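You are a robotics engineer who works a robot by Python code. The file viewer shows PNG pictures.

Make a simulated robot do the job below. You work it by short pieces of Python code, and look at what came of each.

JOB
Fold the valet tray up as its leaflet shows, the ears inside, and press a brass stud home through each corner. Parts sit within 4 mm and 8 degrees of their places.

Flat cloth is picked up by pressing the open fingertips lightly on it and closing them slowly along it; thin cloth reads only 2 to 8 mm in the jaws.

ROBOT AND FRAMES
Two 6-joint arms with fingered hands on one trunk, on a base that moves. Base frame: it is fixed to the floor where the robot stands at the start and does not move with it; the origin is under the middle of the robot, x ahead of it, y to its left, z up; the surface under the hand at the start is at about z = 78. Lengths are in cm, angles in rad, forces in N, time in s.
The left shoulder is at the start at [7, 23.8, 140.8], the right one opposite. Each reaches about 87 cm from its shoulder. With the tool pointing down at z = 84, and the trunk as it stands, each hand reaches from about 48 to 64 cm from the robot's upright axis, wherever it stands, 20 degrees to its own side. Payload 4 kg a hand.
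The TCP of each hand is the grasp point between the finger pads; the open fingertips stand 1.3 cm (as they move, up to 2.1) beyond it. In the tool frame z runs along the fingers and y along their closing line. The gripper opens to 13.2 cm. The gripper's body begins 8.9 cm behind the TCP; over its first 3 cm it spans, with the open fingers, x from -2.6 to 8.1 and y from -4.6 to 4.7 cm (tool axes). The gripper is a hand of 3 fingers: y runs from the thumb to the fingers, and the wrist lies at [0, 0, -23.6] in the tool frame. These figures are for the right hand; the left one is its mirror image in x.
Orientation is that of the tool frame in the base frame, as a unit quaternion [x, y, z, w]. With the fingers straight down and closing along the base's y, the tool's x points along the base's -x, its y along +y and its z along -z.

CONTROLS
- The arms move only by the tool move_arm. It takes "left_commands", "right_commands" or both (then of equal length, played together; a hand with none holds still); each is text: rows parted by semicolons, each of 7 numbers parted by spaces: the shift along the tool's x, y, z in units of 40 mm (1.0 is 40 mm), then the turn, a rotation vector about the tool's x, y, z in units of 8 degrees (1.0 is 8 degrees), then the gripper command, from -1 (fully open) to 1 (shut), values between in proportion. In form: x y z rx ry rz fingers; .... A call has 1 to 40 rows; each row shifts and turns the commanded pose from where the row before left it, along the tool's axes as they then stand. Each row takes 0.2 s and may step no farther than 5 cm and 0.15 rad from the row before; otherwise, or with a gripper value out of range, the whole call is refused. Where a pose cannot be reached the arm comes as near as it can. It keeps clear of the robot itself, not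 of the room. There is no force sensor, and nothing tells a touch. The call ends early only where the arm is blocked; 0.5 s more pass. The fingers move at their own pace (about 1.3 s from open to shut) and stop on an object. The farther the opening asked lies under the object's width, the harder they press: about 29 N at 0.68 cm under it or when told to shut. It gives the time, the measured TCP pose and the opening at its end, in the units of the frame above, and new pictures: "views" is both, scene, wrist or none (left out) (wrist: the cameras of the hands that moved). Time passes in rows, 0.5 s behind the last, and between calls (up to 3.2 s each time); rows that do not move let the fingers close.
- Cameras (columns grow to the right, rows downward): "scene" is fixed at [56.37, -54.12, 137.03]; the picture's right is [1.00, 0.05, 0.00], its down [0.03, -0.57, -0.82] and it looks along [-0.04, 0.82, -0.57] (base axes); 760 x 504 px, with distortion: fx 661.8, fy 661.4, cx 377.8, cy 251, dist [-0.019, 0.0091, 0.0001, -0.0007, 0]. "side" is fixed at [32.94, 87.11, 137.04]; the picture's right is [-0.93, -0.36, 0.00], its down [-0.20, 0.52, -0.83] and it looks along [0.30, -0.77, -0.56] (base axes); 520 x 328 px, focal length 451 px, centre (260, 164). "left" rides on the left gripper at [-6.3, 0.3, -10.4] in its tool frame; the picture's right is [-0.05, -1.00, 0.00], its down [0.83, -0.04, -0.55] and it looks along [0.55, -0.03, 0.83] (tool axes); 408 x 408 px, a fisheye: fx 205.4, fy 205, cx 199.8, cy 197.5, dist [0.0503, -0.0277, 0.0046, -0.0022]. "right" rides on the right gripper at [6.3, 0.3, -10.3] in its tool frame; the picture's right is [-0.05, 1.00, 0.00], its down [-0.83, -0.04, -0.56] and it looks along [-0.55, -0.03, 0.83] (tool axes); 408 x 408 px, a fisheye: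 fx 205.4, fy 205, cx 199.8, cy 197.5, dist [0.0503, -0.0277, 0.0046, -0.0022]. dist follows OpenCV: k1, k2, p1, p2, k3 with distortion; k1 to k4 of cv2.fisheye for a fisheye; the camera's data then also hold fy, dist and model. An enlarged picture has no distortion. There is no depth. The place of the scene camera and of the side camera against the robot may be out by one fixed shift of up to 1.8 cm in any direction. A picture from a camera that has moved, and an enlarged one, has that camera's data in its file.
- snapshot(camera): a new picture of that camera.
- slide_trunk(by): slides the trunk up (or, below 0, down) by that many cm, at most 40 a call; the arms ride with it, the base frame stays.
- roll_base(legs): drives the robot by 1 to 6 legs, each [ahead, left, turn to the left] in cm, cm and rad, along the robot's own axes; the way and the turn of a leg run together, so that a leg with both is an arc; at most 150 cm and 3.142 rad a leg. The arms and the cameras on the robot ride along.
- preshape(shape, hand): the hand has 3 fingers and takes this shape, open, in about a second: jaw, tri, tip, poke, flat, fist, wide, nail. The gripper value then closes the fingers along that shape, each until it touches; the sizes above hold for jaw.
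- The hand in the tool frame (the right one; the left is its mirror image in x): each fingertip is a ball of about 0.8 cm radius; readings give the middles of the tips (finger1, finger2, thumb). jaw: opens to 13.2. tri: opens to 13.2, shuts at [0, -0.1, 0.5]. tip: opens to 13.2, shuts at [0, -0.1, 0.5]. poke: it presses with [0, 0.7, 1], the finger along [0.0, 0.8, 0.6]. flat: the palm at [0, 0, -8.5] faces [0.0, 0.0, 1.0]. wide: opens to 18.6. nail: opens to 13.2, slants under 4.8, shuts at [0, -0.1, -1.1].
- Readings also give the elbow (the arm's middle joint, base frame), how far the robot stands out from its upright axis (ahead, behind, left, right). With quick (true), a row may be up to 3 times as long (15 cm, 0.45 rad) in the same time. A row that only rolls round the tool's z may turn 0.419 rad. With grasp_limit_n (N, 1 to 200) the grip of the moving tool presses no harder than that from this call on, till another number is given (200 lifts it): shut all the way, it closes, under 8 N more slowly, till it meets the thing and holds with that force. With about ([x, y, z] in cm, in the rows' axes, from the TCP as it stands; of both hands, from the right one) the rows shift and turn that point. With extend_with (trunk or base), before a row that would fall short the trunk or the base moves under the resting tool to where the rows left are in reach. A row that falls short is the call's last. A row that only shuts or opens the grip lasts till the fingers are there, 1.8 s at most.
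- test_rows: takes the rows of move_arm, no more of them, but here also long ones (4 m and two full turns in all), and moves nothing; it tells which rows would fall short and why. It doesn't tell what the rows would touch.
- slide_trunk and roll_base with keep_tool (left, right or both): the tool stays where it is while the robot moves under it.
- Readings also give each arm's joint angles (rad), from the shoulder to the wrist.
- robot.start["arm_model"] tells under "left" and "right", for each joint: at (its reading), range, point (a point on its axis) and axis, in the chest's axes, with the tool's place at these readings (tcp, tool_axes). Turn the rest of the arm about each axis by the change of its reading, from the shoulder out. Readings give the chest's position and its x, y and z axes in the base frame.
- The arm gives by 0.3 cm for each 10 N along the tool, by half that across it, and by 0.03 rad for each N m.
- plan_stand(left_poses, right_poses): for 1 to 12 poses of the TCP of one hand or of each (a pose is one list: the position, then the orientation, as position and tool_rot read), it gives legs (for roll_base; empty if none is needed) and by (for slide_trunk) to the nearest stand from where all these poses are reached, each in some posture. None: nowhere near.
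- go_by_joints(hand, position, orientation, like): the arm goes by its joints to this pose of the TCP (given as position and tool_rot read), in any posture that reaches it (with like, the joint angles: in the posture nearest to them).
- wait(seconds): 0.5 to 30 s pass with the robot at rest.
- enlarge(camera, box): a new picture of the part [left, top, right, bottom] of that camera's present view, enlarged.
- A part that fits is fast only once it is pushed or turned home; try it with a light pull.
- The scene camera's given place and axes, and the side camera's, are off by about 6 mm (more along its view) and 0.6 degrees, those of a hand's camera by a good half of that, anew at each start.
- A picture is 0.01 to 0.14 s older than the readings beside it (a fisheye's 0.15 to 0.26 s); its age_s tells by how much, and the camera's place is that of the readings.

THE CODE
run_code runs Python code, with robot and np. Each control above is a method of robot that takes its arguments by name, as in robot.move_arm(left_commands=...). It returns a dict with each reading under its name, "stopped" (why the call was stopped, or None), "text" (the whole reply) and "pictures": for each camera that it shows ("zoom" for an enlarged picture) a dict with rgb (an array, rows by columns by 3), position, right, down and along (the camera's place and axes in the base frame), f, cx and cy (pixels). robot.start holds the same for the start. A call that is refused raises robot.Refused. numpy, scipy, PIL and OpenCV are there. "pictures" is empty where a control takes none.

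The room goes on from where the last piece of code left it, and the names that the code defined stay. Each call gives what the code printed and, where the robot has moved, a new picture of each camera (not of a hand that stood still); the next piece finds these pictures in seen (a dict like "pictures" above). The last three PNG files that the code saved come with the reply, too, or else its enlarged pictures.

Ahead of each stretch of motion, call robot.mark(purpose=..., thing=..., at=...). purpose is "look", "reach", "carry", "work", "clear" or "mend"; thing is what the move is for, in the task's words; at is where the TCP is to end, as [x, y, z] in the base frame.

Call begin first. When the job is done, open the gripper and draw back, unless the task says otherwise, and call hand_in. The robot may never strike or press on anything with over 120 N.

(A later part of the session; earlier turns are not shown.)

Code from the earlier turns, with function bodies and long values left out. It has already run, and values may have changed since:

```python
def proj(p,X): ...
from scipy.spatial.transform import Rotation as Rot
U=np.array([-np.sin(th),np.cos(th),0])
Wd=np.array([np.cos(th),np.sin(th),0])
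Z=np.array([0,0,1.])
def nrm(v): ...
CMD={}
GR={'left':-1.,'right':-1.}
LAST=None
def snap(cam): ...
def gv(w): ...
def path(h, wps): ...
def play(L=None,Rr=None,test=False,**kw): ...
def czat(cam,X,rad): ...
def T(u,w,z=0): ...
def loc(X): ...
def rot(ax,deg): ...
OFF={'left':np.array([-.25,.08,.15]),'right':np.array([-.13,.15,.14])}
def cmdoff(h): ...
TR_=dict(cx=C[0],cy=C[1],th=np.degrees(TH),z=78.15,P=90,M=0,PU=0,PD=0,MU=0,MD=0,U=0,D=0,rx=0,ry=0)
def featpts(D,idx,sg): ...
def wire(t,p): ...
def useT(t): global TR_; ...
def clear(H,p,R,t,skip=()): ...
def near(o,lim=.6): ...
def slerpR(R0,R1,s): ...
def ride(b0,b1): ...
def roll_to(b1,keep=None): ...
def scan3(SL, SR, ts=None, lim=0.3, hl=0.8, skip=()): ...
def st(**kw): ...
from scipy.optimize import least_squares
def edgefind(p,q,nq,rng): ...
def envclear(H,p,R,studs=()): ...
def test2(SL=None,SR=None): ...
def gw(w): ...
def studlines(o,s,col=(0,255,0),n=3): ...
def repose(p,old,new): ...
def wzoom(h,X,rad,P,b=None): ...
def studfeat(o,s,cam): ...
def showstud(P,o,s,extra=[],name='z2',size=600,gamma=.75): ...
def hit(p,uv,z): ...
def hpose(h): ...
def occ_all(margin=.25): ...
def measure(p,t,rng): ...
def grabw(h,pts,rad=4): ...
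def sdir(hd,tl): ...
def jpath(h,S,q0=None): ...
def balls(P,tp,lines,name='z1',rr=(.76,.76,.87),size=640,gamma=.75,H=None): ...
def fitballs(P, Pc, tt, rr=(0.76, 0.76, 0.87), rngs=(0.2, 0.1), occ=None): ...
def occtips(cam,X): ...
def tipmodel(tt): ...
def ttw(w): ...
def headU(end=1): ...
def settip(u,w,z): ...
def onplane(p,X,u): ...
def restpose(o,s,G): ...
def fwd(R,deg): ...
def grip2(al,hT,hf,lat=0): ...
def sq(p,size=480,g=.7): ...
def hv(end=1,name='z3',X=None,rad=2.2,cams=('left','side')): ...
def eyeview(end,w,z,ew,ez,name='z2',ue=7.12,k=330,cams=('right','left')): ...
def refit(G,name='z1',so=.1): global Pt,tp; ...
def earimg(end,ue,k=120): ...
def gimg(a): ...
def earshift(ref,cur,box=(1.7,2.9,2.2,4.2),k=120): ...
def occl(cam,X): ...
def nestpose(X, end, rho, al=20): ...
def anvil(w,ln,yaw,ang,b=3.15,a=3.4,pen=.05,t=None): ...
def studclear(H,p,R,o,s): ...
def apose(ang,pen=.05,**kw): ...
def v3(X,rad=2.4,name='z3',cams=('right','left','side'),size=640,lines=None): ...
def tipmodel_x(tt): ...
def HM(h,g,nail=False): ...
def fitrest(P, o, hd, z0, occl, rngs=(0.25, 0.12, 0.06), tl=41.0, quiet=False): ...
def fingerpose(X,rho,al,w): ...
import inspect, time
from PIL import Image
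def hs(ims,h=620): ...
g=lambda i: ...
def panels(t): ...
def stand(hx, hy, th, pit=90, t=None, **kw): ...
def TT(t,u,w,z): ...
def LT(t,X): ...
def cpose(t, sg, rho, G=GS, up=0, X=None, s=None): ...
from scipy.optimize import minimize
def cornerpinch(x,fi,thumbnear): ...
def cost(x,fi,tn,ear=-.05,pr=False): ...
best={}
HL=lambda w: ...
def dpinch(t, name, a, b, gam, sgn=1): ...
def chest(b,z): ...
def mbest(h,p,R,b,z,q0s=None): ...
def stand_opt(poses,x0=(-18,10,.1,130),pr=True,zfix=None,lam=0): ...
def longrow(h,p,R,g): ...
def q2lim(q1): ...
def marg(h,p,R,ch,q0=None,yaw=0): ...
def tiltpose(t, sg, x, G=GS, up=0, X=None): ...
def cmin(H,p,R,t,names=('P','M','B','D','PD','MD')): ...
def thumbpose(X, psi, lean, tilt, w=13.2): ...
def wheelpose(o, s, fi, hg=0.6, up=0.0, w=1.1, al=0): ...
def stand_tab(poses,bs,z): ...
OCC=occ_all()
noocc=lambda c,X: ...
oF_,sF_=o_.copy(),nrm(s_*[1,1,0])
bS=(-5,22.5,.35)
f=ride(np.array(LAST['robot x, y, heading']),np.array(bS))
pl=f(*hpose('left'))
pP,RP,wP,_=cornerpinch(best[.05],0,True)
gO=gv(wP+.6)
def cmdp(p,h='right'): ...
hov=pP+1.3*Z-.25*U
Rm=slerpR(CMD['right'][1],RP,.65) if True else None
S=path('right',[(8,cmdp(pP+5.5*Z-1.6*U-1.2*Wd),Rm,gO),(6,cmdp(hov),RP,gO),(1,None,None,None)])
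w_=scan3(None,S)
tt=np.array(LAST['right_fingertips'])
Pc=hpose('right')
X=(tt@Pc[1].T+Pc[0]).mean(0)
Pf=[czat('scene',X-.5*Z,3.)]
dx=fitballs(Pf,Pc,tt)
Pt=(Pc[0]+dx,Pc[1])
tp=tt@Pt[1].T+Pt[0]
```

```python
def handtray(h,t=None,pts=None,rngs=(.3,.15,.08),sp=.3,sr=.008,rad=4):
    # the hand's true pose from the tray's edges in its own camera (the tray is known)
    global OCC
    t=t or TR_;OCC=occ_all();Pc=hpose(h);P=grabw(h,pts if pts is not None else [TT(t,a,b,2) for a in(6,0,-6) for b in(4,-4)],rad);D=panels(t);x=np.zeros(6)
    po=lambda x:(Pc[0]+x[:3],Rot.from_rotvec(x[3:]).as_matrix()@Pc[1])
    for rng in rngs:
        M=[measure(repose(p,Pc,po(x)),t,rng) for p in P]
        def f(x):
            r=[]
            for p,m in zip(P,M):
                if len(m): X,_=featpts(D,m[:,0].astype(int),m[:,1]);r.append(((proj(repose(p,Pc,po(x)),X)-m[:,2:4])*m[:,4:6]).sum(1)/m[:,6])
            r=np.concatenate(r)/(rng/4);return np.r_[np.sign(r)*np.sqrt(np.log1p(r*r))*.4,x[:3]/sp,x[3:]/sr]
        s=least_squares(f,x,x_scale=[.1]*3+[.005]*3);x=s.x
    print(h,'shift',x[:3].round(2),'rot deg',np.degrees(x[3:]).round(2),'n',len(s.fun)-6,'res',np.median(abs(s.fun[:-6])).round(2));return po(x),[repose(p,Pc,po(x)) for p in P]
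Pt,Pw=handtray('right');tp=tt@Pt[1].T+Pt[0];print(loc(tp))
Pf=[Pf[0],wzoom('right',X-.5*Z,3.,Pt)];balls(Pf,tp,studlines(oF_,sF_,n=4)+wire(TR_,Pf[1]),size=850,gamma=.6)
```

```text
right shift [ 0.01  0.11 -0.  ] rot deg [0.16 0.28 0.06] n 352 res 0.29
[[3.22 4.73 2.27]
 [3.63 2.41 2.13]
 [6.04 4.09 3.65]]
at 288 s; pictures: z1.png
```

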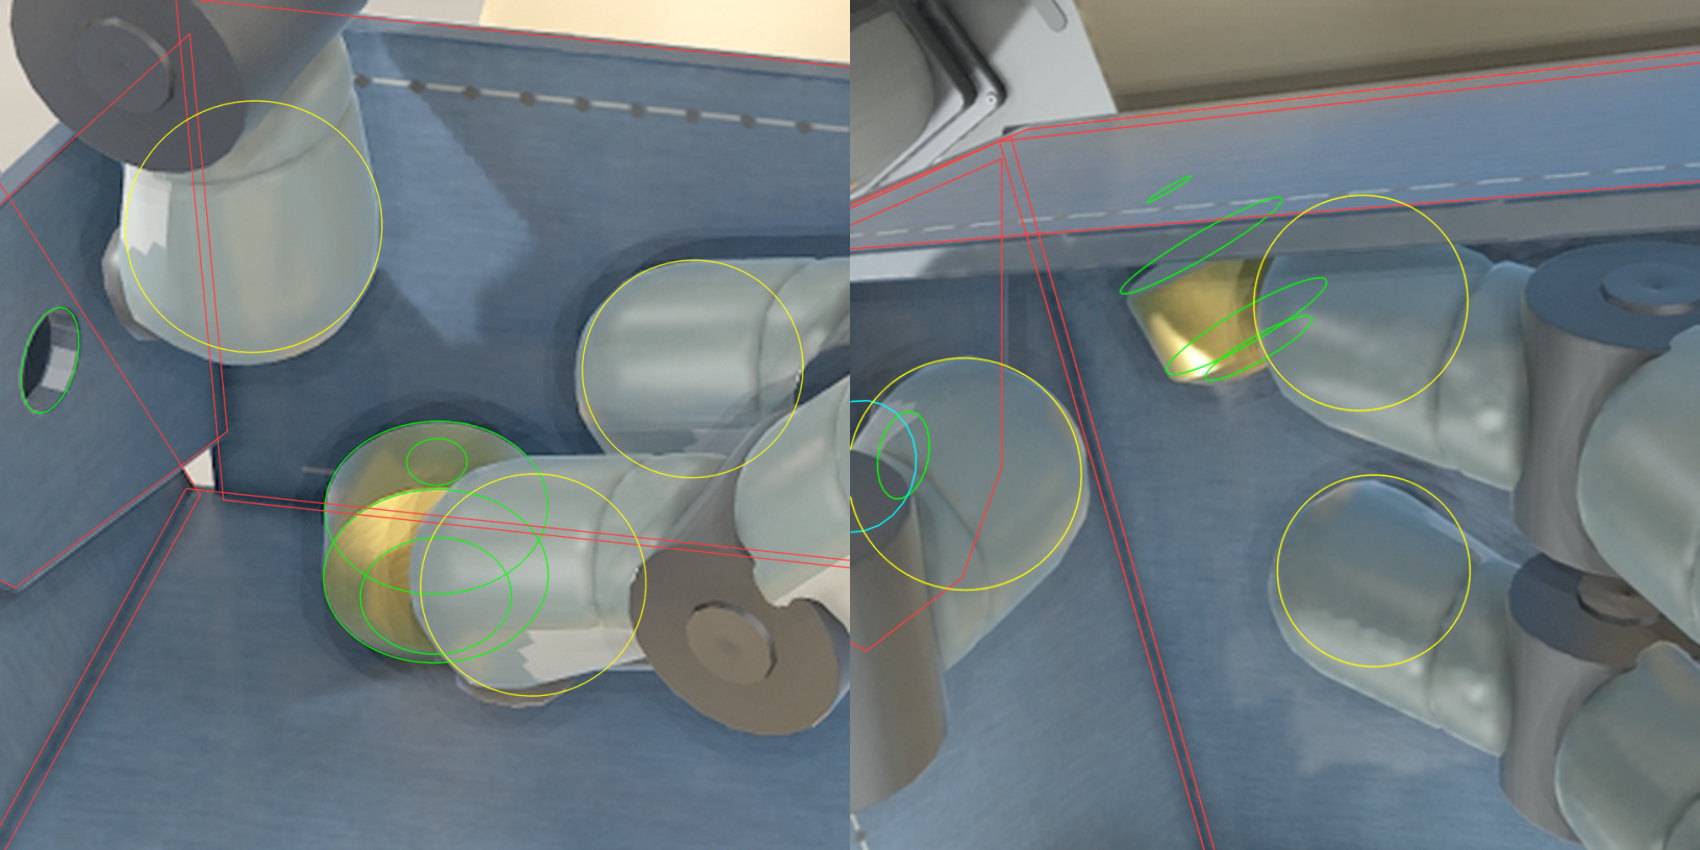

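```python
OFF['right']=OFF['right']+np.array([-.04,.13,-.03])
S=path('right',[(4,cmdp(pP+.02*Z),RP,gO),(1,None,None,None)])
w_=scan3(None,S,lim=.12);print(w_,[studclear(HM('right',g),p+OFF['right'],R,oF_,sF_) for p,R,g in S])
if w_>0 and test2(None,S):
    robot.mark(purpose='mend',thing='stud',at=list(pP));play(None,S)
    tt=np.array(LAST['right_fingertips'])
    if LAST['right_grip_width']>1.1: play(None,[(S[-1][0],RP,gv(.3))],grasp_limit_n=3)
Pt=hpose('right');tt=np.array(LAST['right_fingertips']);tp=tt@Pt[1].T+Pt[0];print(loc(tp))
Pf=[czat('scene',oF_,3.),wzoom('right',oF_,3.,Pt)];balls(Pf,tp,studlines(oF_,sF_,n=4),size=850,gamma=.6)
```

```text
2 {'r': {'B': (0.1, 'f-1nail'), 'PU': (0.08, 'Tmid')}} (17.11, 'f-1nail', 'cam')
3 {'r': {'B': (0.01, 'f-1nail'), 'PU': (0.04, 'Tmid')}} (17.13, 'f-1nail', 'cam')
4 {'r': {'B': (0.01, 'f-1nail'), 'PU': (0.04, 'Tmid')}} (17.13, 'f-1nail', 'cam')
0.01 [(0.53, 'f+1ball'), (0.34, 'f+1ball'), (0.26, 'f+1ball'), (0.24, 'f+1ball'), (0.24, 'f+1ball')]
t 288.7 stopped None base [-4.56, 21.79, 0.35] chest [-4.31, 22.07, 137.49]
left [32.38 39.39 91.61] err [-0.03  0.39  0.16] rot [-0.1  0.3 -0.1] w 13.87 [[-1.23, 7.73, 0.32], [1.27, 7.82, 0.24], [-0.03, -7.92, 0.2]] [0.045, 0.051, 0.0, 1.424, 1.279, -1.628, -0.122]
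right [35.01 15.86 80.42] err [ 0.56 -0.52  0.32] rot [ 0.1 -0.1  0.2] w 1.27 [[1.21, 1.37, 0.45], [-1.15, 1.48, 0.54], [0.03, -1.6, 0.34]] [0.045, 0.054, 0.0, 1.499, 0.337, -1.885, 0.695]
t 289.4 stopped None base [-4.56, 21.79, 0.35] chest [-4.31, 22.06, 137.49]
left [32.38 39.39 91.61] err [-0.03  0.39  0.16] rot [-0.1  0.3 -0.1] w 13.87 [[-1.23, 7.73, 0.32], [1.27, 7.82, 0.24], [-0.03, -7.92, 0.2]] [0.045, 0.051, 0.0, 1.424, 1.279, -1.628, -0.122]
right [35.   15.84 80.43] err [ 0.55 -0.54  0.33] rot [ 0.1 -0.   0.1] w 0.68 [[1.21, 1.09, 0.47], [-1.22, 0.93, 0.46], [-0.02, -1.05, 0.29]] [0.045, 0.054, 0.0, 1.499, 0.337, -1.885, 0.695]
[[3.67 4.7  1.1 ]
 [4.29 2.35 1.17]
 [5.74 3.86 2.17]]
at 289 s; pictures: scene, right, side, z1.png
```

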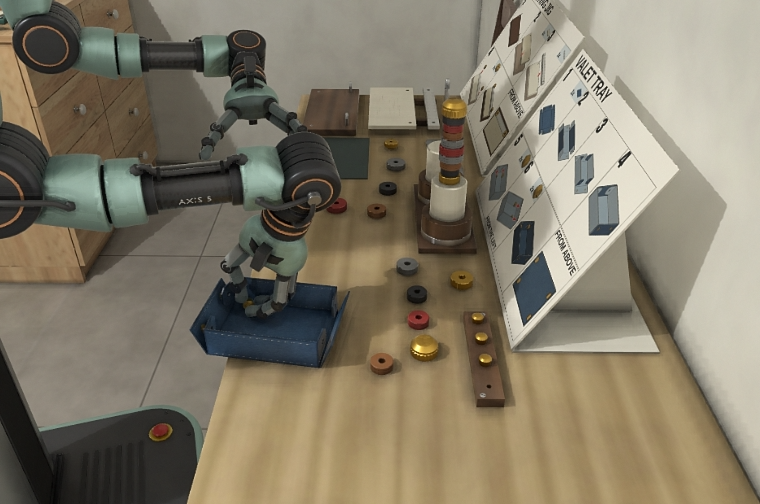

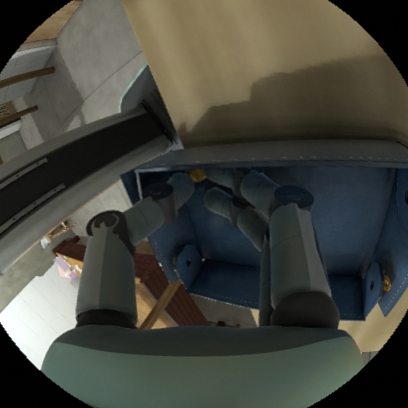

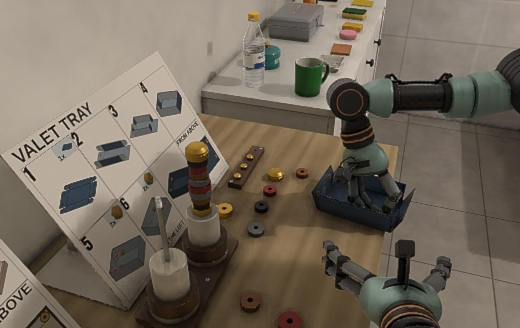

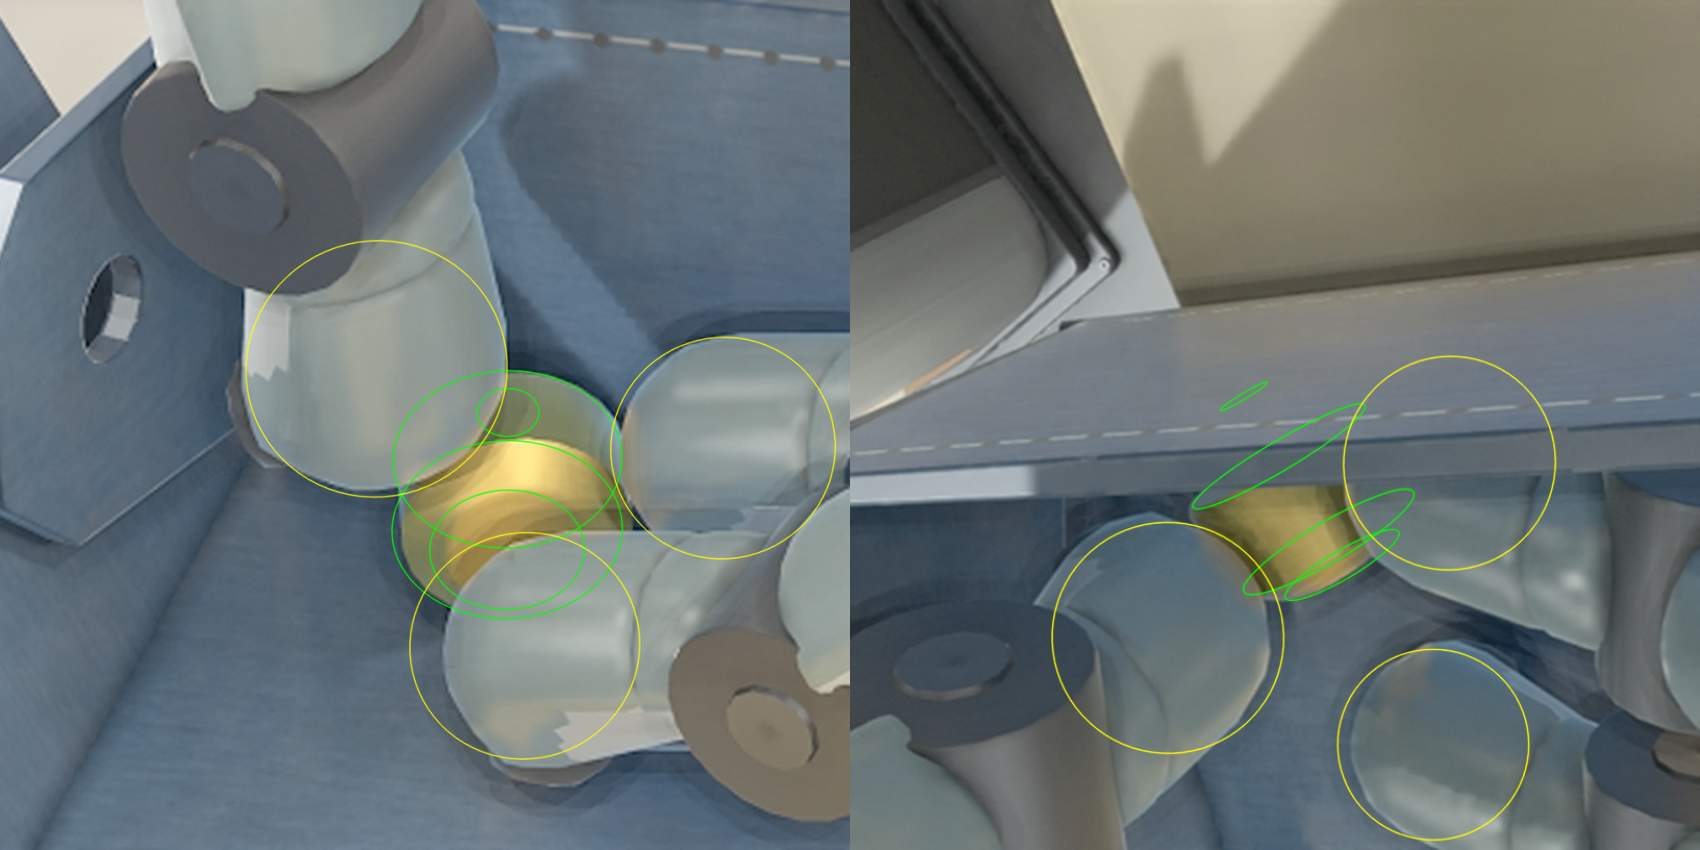

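```python
p0,R0=hpose('right');cS=oF_-.45*sF_;cT=R0.T@(cS-p0);sT=R0.T@sF_;print(cT.round(2),sT.round(3))
HP=tipmodel(np.array([[1.21,1.09,.47],[-1.2,1.09,.46],[0,-1.1,.29]]))
def stpose(c,R): return cmdp(c-R@cT),R
Rup=rot(Z,-8)@rot(sF_,20*np.sign(np.cross(sF_,R0[:,2])@-Z))@R0;print((Rup.T@np.array([U,Wd,Z]).T).round(2))
S=path('right',[(2,*stpose(cS+.25*Z-.5*U-.45*Wd,R0),None),(5,*stpose(T(1.,1.6,1.0),Rup),None),(1,None,None,None)])
cs=[near(clear(HP,p+OFF['right'],R,TR_),.3) for p,R,g in S];print(cs,[m for m,q in jpath('right',S)])
if min([v[0] for c in cs for v in c.values()]+[1])>.05 and test2(None,S):
    robot.mark(purpose='mend',thing='stud',at=list(S[-1][0]+OFF['right']));play(None,S)
    Pt=hpose('right');tt=np.array(LAST['right_fingertips']);tp=tt@Pt[1].T+Pt[0];s1=Pt[1]@sT;o1=Pt[0]+Pt[1]@cT+.45*s1
    Pf=[czat('scene',o1,3.),wzoom('right',o1,3.,Pt)];balls(Pf,tp,studlines(o1,s1,n=4),size=850,gamma=.6)
```

```text
[0.52 0.02 1.33] [ 0.867 -0.449  0.216]
[[-0.3   0.94  0.17]
 [-0.95 -0.28 -0.13]
 [ 0.08  0.21 -0.98]]
[{'P': (0.27, 'f+1ball')}, {}, {}, {}, {}, {}, {}, {}] [0.09, 0.09, 0.14, 0.2, 0.27, 0.32, 0.33, 0.33]
t 291.3 stopped None base [-4.56, 21.79, 0.35] chest [-4.38, 22.15, 137.51]
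left [32.4  39.38 91.6 ] err [-0.01  0.38  0.15] rot [ 0.   0.5 -0.3] w 13.87 [[-1.23, 7.73, 0.32], [1.27, 7.82, 0.24], [-0.03, -7.92, 0.2]] [0.045, 0.051, 0.0, 1.422, 1.279, -1.628, -0.122]
right [38.19 12.57 80.57] err [ 0.47 -0.62  0.25] rot [ 0.3 -0.   0.2] w 0.32 [[1.24, 0.91, 0.52], [-1.22, 0.93, 0.46], [0.05, -1.12, 0.4]] [-0.166, 0.175, 0.0, 1.765, 0.394, -1.562, 0.794]
at 291 s; pictures: scene, right, side, z1.png
```

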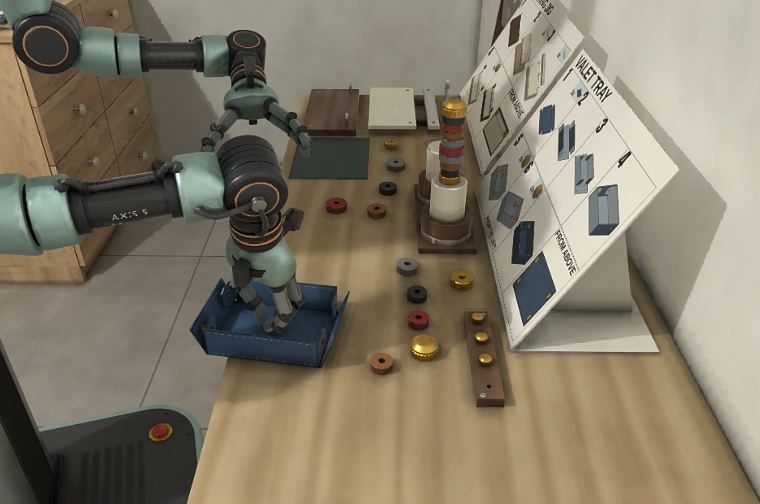

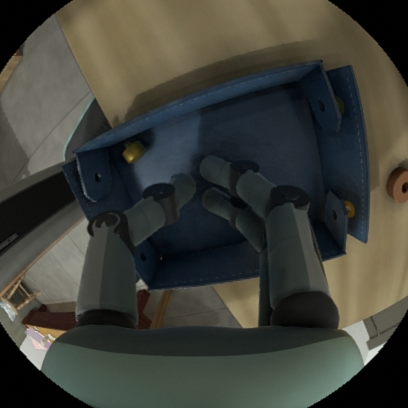

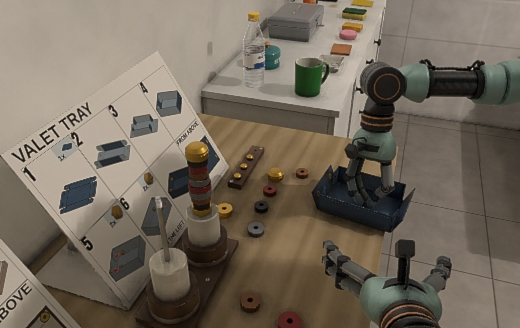

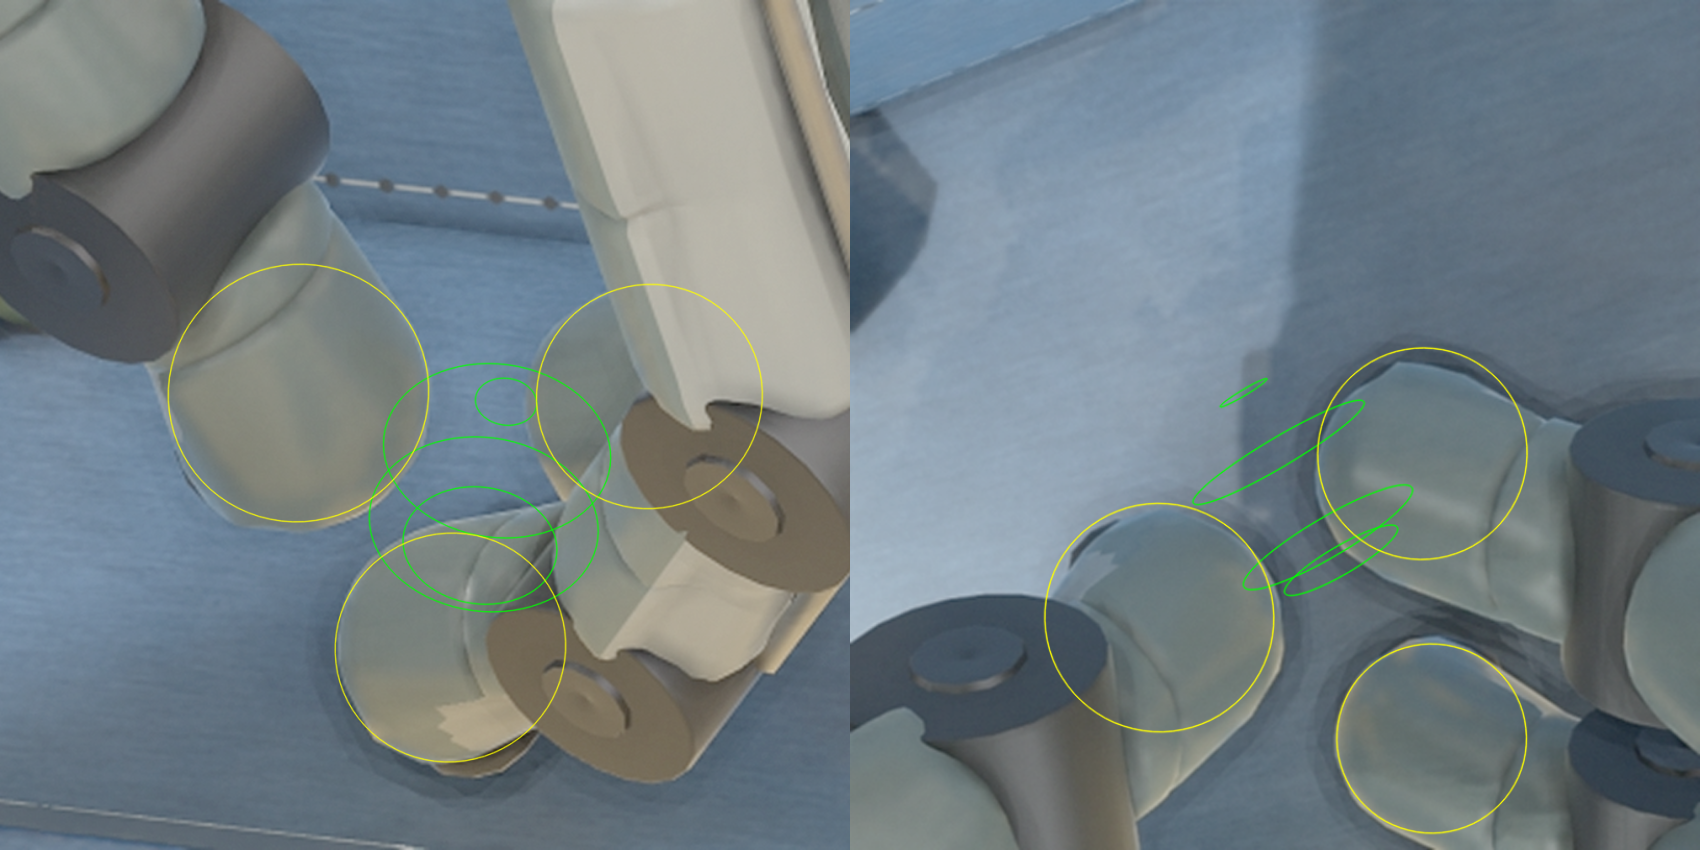

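```python
Pt,Pw=handtray('right');b=snap('right')
pw_=wzoom('right',T(4.8,3.8,.8),2.6,Pt);Image.fromarray((255*(pw_['rgb']/255.)**.55).astype(np.uint8)).resize((816,816)).save('z1.png');print(pw_['rgb'].shape)
def fitwheel(P,o,hd,z0,occl=noocc,rngs=(.3,.15,.07)):
    x=np.array([o[0],o[1],hd],float);po=lambda x:(np.array([x[0],x[1],z0+.775]),sdir(x[2],90))
    for p in P: edgefind(p,np.zeros((1,2)),np.ones((1,2)),2)
    for rng in rngs:
        M=[];o_,s_=po(x)
        for p in P:
            sc=p['f']/((o_-p['position'])@p['along']);Hh,Ww=p['rgb'].shape[:2]
            for j,(X,k,wt) in enumerate(studfeat(o_,s_,p['position'])):
                q=proj(p,X);tg=np.gradient(q,axis=0);nq=np.stack([tg[:,1],-tg[:,0]],1);nq/=np.linalg.norm(nq,axis=1)[:,None]+1e-9
                e,g=edgefind(p,q,nq,rng*sc);k=k&(g>.04)&~occl(p['position'],X)&(q.min(1)>3)&(q[:,0]<Ww-3)&(q[:,1]<Hh-3);M.append((p,j,k,e,nq,sc,wt))
        def f(x):
            o_,s_=po(x);return np.concatenate([(((proj(p,studfeat(o_,s_,p['position'])[j][0])-e)*nq).sum(1)/sc)[k]*wt for p,j,k,e,nq,sc,wt in M if k.any()])/(rng/4)
        r_=least_squares(f,x,loss='soft_l1',x_scale=[.1,.1,5]);x=r_.x
    res=float(np.median(abs(r_.fun))*rng/4);return (*po(x),res,x[2],len(r_.fun))
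c0=hit(b,(134,152),79.03)
fits=[fitwheel([pw_],c0+.45*sdir(hd,90),hd,78.25) for hd in(90,105,120,135,150)]
for f_ in fits: print(loc(f_[0]),round(f_[3],1),round(f_[2],3),f_[4])
o_,s_=min(fits,key=lambda f:f[2])[:2];showstud([pw_,czat('scene',o_,2.6)],o_,s_,size=800,gamma=.55)
```

```text
right shift [-0.01  0.01  0.05] rot deg [0.27 0.24 0.17] n 356 res 0.26
(408, 408, 3)
[4.97 4.33 0.78] 80.9 0.018 110
[5.08 4.38 0.78] 109.7 0.017 86
[5.08 4.39 0.78] 109.8 0.016 91
[5.12 4.35 0.78] 110.8 0.02 84
[5.3  3.95 0.78] 145.4 0.023 77
at 291 s; pictures: z1.png, z2.png
```

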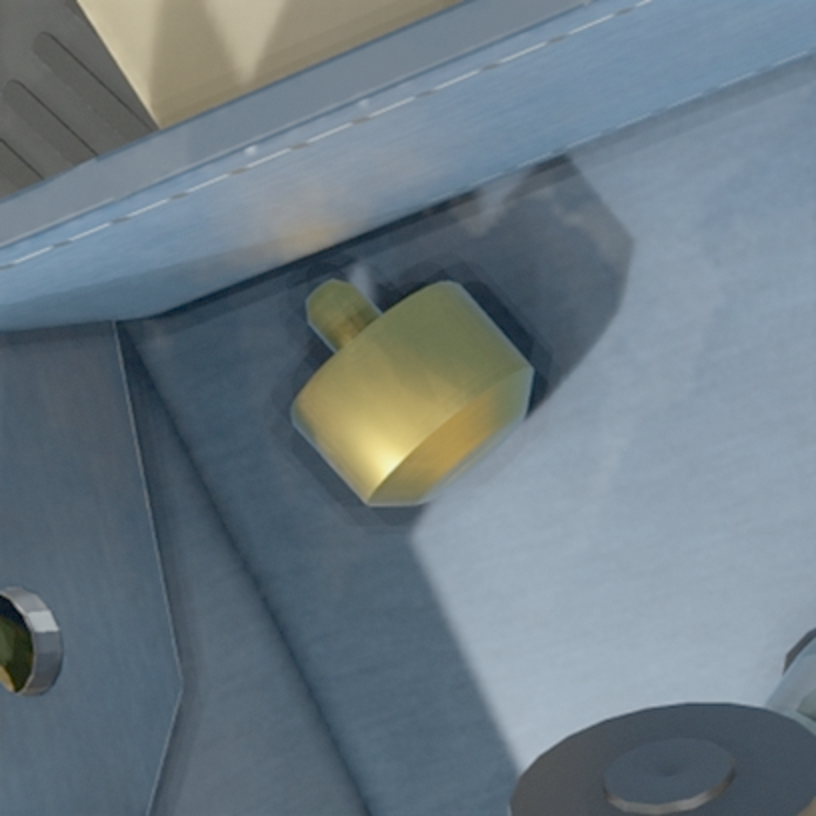

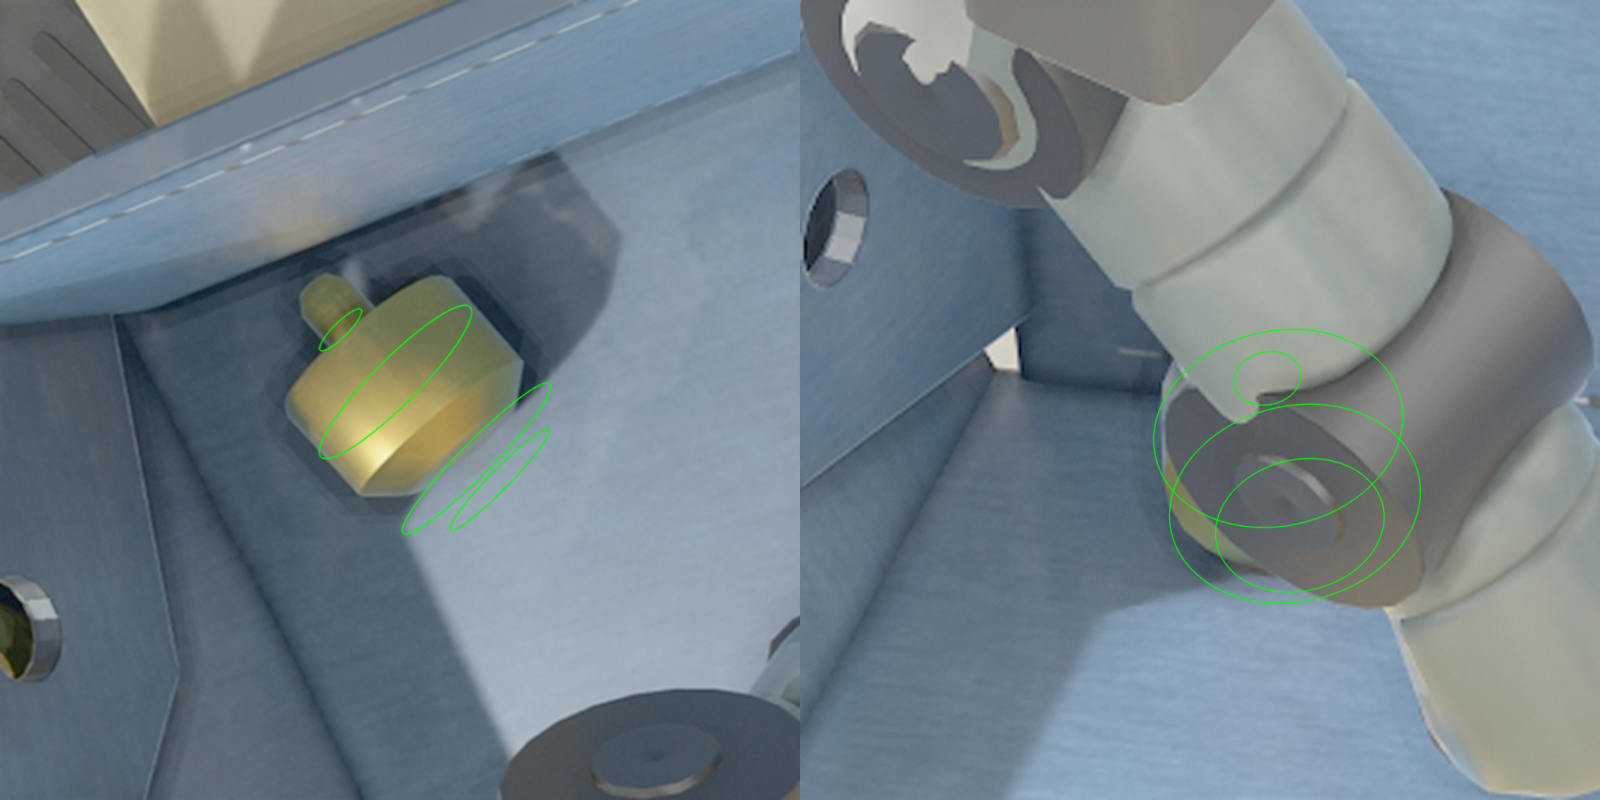

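```python
o_,s_,res,hd,n=fitwheel([pw_],oF_,102,78.25,rngs=(.12,.08,.05));print(loc(o_),hd,res);showstud([pw_],o_,s_,size=700,gamma=.55)
oF_,sF_=o_.copy(),s_.copy();vF=nrm(np.cross(sF_,Z));vF*=np.sign(vF@U)
src=inspect.getsource(cornerpinch).replace('.87','.81');exec(src)
for ear in(-.1,-.3,-.5):
    r_=minimize(cost,[48,10,.55,.55,8],args=(0,True,ear),method='Powell',bounds=[(0,80),(3,25),(.35,.62),(.4,.66),(-25,25)],options=dict(maxfev=700,xtol=.02,ftol=.003))
    cost(r_.x,0,True,ear,True);best[ear]=r_.x
```

```text
[5.17 4.71 0.78] 103.87162529449003 0.0048262347824882205
[48.83  9.99  0.55  0.59  8.45] w 0.7 ang [29. 30.] {'B': (0.04, 'f+1nail'), 'P': (0.1, 'f+1ball'), 'PU': (-0.1, 'Tmid')} [[-0.15, 0.99, -0.01], [-0.93, -0.14, -0.34], [0.34, 0.04, -0.94]] (np.float64(0.11919615524671004), array([ 0.01492247, -0.00553597,  0.        ,  1.54716324,  0.1866977 ,
       -1.85793384,  0.63761799]))
[42.35 10.08  0.6   0.6   7.46] w 0.79 ang [26. 27.] {'B': (0.05, 'f-1nail'), 'P': (0.1, 'f+1ball'), 'PU': (-0.3, 'Tmid')} [[-0.11, 0.99, 0.0], [-0.95, -0.11, -0.29], [0.28, 0.03, -0.96]] (np.float64(0.15076327170899326), array([-0.02471556, -0.02423673,  0.        ,  1.60219293,  0.13730671,
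       -1.82249631,  0.59371946]))
[40.57 16.39  0.53  0.57  8.42] w 0.73 ang [28. 29.] {'B': (0.1, 'f-1nail'), 'P': (0.11, 'f+1ball'), 'PU': (-0.5, 'Tmid')} [[-0.14, 0.99, 0.05], [-0.96, -0.12, -0.23], [0.23, 0.08, -0.97]] (np.float64(0.15563629447325425), array([-0.08108788, -0.01936371,  0.        ,  1.67267161,  0.1514173 ,
       -1.7629776 ,  0.61002629]))
at 291 s; pictures: z2.png
```

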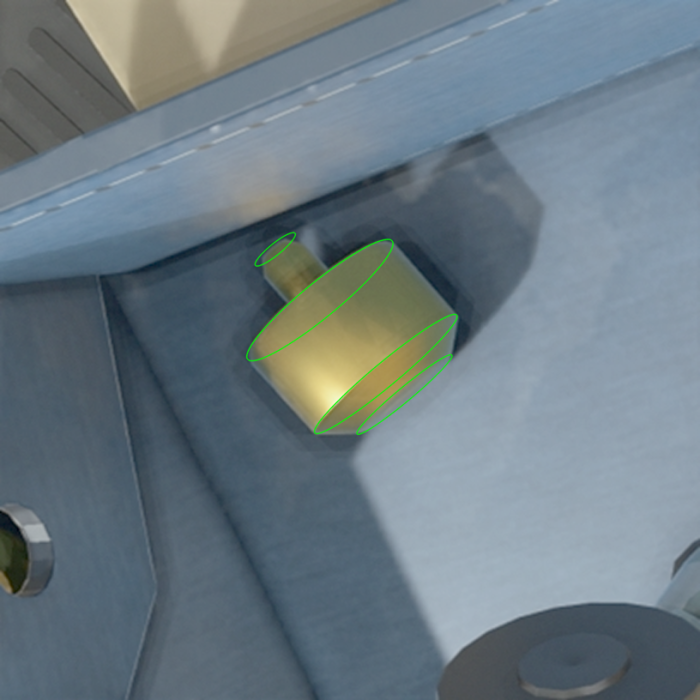

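```python
xP=np.array([42.5,10.,.55,.58,7.5]);pP,RP,wP,ang=cornerpinch(xP,0,True);gO=gv(wP+.5);cost(xP,0,True,-.3,True)
cS=oF_-.45*sF_
for ya in(0,-15,-25,-35):
    Q=rot(Z,ya);print(ya,near(clear(tipmodel(ttw(wP-.1)),cS+Q@(pP-cS),Q@RP,TR_),.4))
p0,R0=hpose('right')
S=path('right',[(2,cmdp(p0+.9*Z+.6*U+.3*Wd),None,gO),(4,cmdp(pP+1.75*Z-.7*U),RP,gO),(3,cmdp(pP+.25*Z-.03*U),RP,gO),(2,cmdp(pP-.04*Z),RP,gO),(1,None,None,None)])
w_=scan3(None,S,lim=.12);print(w_,[studclear(HM('right',g),p+OFF['right'],R,oF_,sF_) for p,R,g in S],[m for m,q in jpath('right',S)])
```

```text
[42.5  10.    0.55  0.58  7.5 ] w 0.79 ang [26. 27.] {'B': (0.04, 'f-1nail'), 'P': (0.08, 'f+1ball'), 'PU': (-0.32, 'Tmid')} [[-0.12, 0.99, 0.0], [-0.95, -0.12, -0.29], [0.29, 0.04, -0.96]] (np.float64(0.15206342917273263), array([-0.02453089, -0.02293657,  0.        ,  1.60159324,  0.14201695,
       -1.82230938,  0.6046201 ]))
0 {'B': (0.13, 'f-1nail'), 'P': (0.06, 'f+1ball'), 'PU': (-0.19, 'Tmid'), 'table': (0.33, 'f-1nail')}
-15 {'B': (0.13, 'f-1nail'), 'PU': (-0.27, 'Tmid'), 'table': (0.33, 'f-1nail')}
-25 {'B': (0.13, 'f-1nail'), 'P': (0.24, 'Tmid'), 'PU': (-0.28, 'Tmid'), 'table': (0.33, 'f-1nail')}
-35 {'B': (0.13, 'f-1nail'), 'P': (-0.04, 'Tmid'), 'PU': (-0.26, 'Tmid'), 'table': (0.33, 'f-1nail')}
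7 {'r': {'PU': (-0.01, 'Tdist')}} (16.08, 'f-1ball', 'cam')
8 {'r': {'P': (0.11, 'f+1ball'), 'PU': (-0.3, 'Tmid')}} (16.1, 'f-1ball', 'cam')
9 {'r': {'B': (0.09, 'f-1nail'), 'P': (0.09, 'f+1ball'), 'PU': (-0.33, 'Tmid')}} (16.11, 'f-1ball', 'cam')
10 {'r': {'B': (-0.0, 'f-1nail'), 'P': (0.08, 'f+1ball'), 'PU': (-0.34, 'Tmid')}} (16.12, 'f-1ball', 'cam')
11 {'r': {'B': (-0.0, 'f-1nail'), 'P': (0.08, 'f+1ball'), 'PU': (-0.34, 'Tmid')}} (16.12, 'f-1ball', 'cam')
-0.34 [(2.34, 'Tnail'), (1.96, 'Tnail'), (1.59, 'Tnail'), (1.2, 'Tnail'), (1.19, 'Tball'), (1.34, 'Tball'), (1.1, 'Tball'), (0.55, 'f+1ball'), (0.28, 'f+1ball'), (0.18, 'Tball'), (0.13, 'Tball'), (0.13, 'Tball')] [0.33, 0.32, 0.29, 0.23, 0.16, 0.1, 0.11, 0.13, 0.15, 0.15, 0.15, 0.15]
at 291 s; pictures: none, as the robot has not moved
```

```python
if test2(None,S):
    robot.mark(purpose='mend',thing='stud',at=list(pP));play(None,S)
    Pt,Pw=handtray('right');tt=np.array(LAST['right_fingertips']);tp=tt@Pt[1].T+Pt[0];print(loc(tp),loc(ttw(wP+.5)@RP.T+pP))
    Pf=[czat('scene',oF_,3.),wzoom('right',oF_,3.,Pt)];balls(Pf,tp,studlines(oF_,sF_,n=4)+wire(TR_,Pf[0]),size=850,gamma=.6)
```

```text
t 293.8 stopped None base [-4.56, 21.79, 0.35] chest [-4.38, 22.17, 137.51]
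left [32.38 39.39 91.61] err [-0.03  0.39  0.16] rot [ 0.1  0.4 -0.1] w 13.87 [[-1.23, 7.73, 0.32], [1.27, 7.82, 0.24], [-0.03, -7.92, 0.2]] [0.045, 0.051, 0.0, 1.424, 1.279, -1.628, -0.122]
right [35.06 15.98 80.27] err [ 0.62 -0.36  0.34] rot [0.4 0.1 0.4] w 1.2 [[1.17, 1.35, 0.49], [-1.23, 1.4, 0.55], [-0.03, -1.51, 0.39]] [-0.031, -0.016, 0.0, 1.618, 0.154, -1.827, 0.602]
right shift [ 0.23 -0.04  0.08] rot deg [ 0.12  0.04 -0.31] n 439 res 0.23
[[3.16 4.62 1.05]
 [3.44 2.24 0.97]
 [6.   3.78 1.97]] [[3.31 4.66 0.97]
 [3.61 2.28 0.97]
 [6.31 3.82 1.92]]
at 294 s; pictures: scene, right, side, z1.png
```

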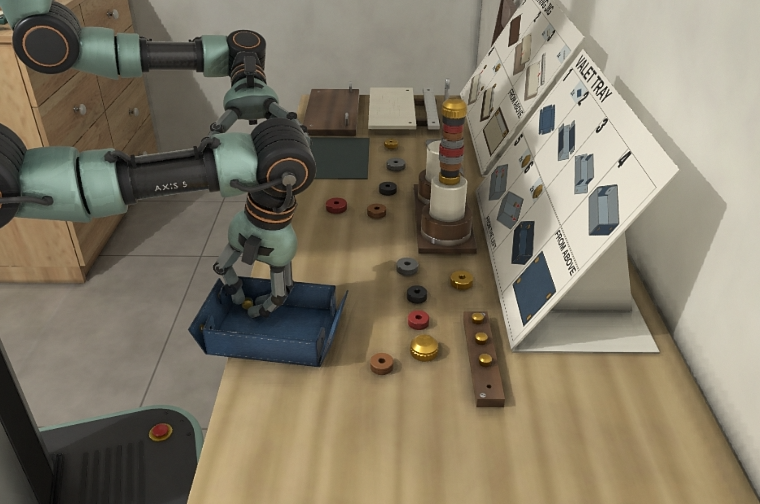

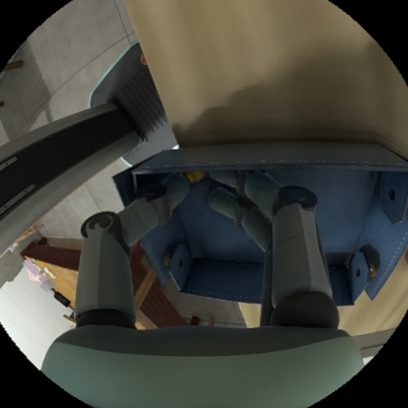

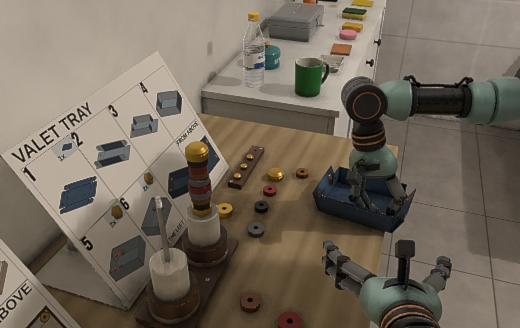

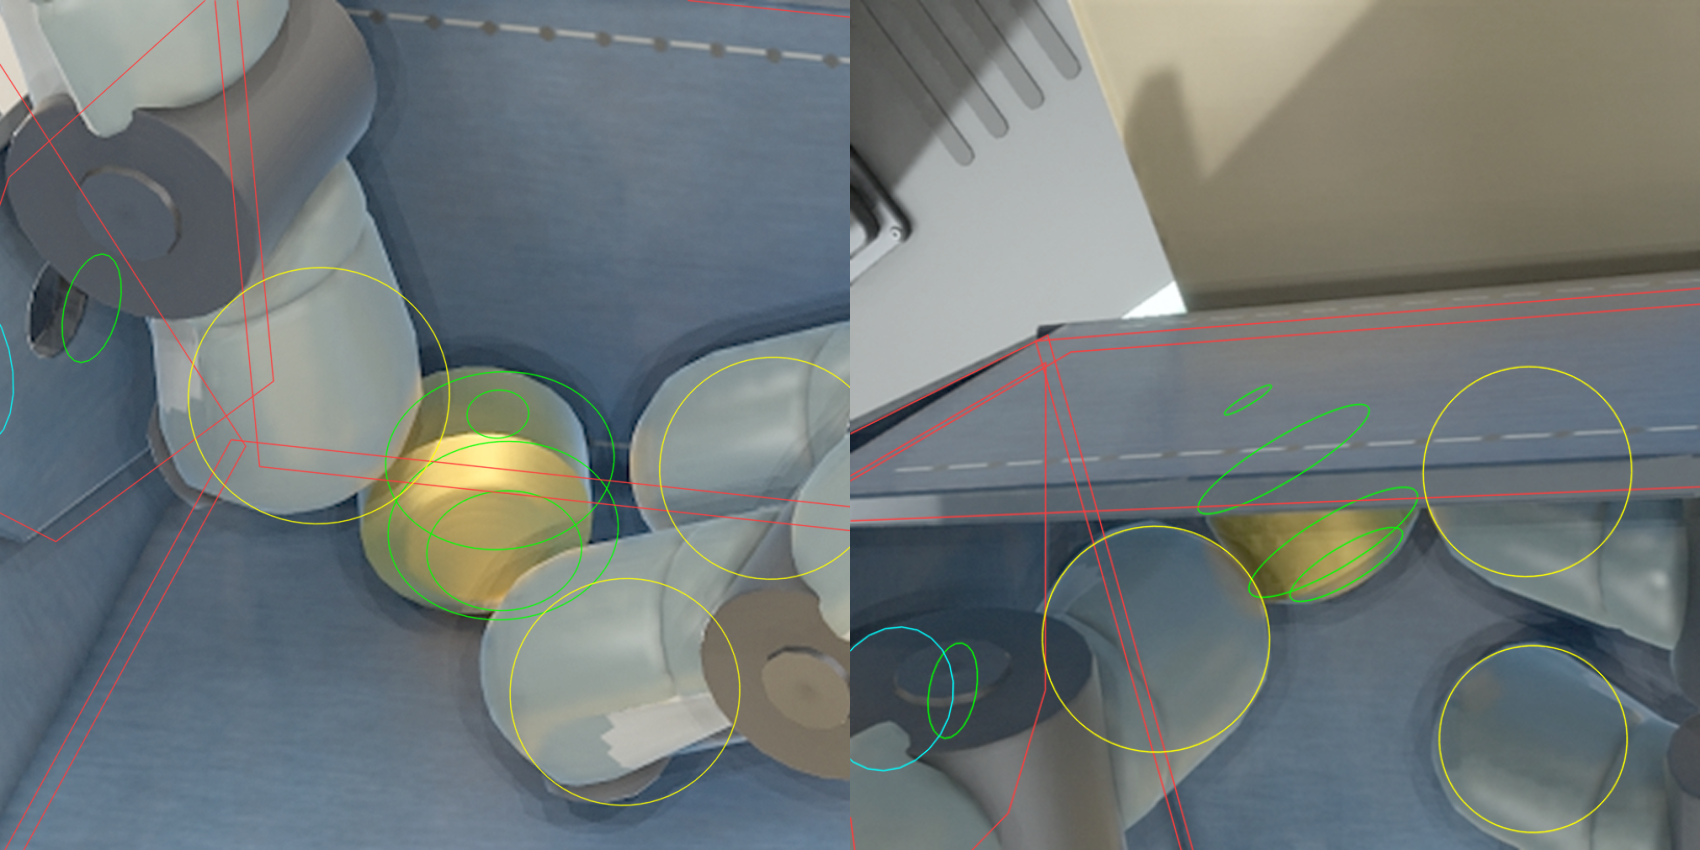

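```python
t=st(cx=TR_['cx']-.22,cy=TR_['cy']+.04);useT(t);oF_=oF_+np.array([-.2,.04,0])
play(None,[(CMD['right'][0],RP,gv(.15))],grasp_limit_n=5)
Pt=hpose('right');Pt=(Pt[0]+.08*Z,Pt[1]);tt=np.array(LAST['right_fingertips']);tp=tt@Pt[1].T+Pt[0];print(loc(tp))
Pf=[czat('scene',oF_,3.),wzoom('right',oF_,3.,Pt)]
o2,s2,res,hd,n=fitwheel(Pf[:1],oF_,104,78.25,occl=occtips,rngs=(.15,.08,.05));print(loc(o2),hd,res,'h',((o2-tp)@s2).round(2),'r',np.linalg.norm(np.cross(tp-o2,s2),axis=1).round(2))
balls(Pf,tp,studlines(o2,s2,n=4),size=850,gamma=.6)
```

```text
t 294.7 stopped None base [-4.56, 21.79, 0.35] chest [-4.37, 22.18, 137.51]
left [32.39 39.4  91.6 ] err [-0.02  0.4   0.15] rot [ 0.1  0.4 -0.1] w 13.87 [[-1.23, 7.73, 0.32], [1.27, 7.82, 0.24], [-0.03, -7.92, 0.2]] [0.045, 0.051, 0.0, 1.424, 1.279, -1.628, -0.122]
right [35.09 15.98 80.26] err [ 0.65 -0.36  0.33] rot [ 0.4 -0.   0.4] w 0.4 [[1.26, 0.94, 0.47], [-1.27, 0.61, 0.61], [-0.02, -1.41, 0.38]] [-0.031, -0.016, 0.0, 1.62, 0.154, -1.827, 0.602]
[[3.55 4.77 1.18]
 [4.22 2.3  1.14]
 [5.92 3.77 1.95]]
[5.17 4.75 0.78] 106.63709526170828 0.005125687954586049 h [0.61 2.62 0.61] r [1.55 0.37 1.59]
at 295 s; pictures: scene, right, side, z1.png
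```

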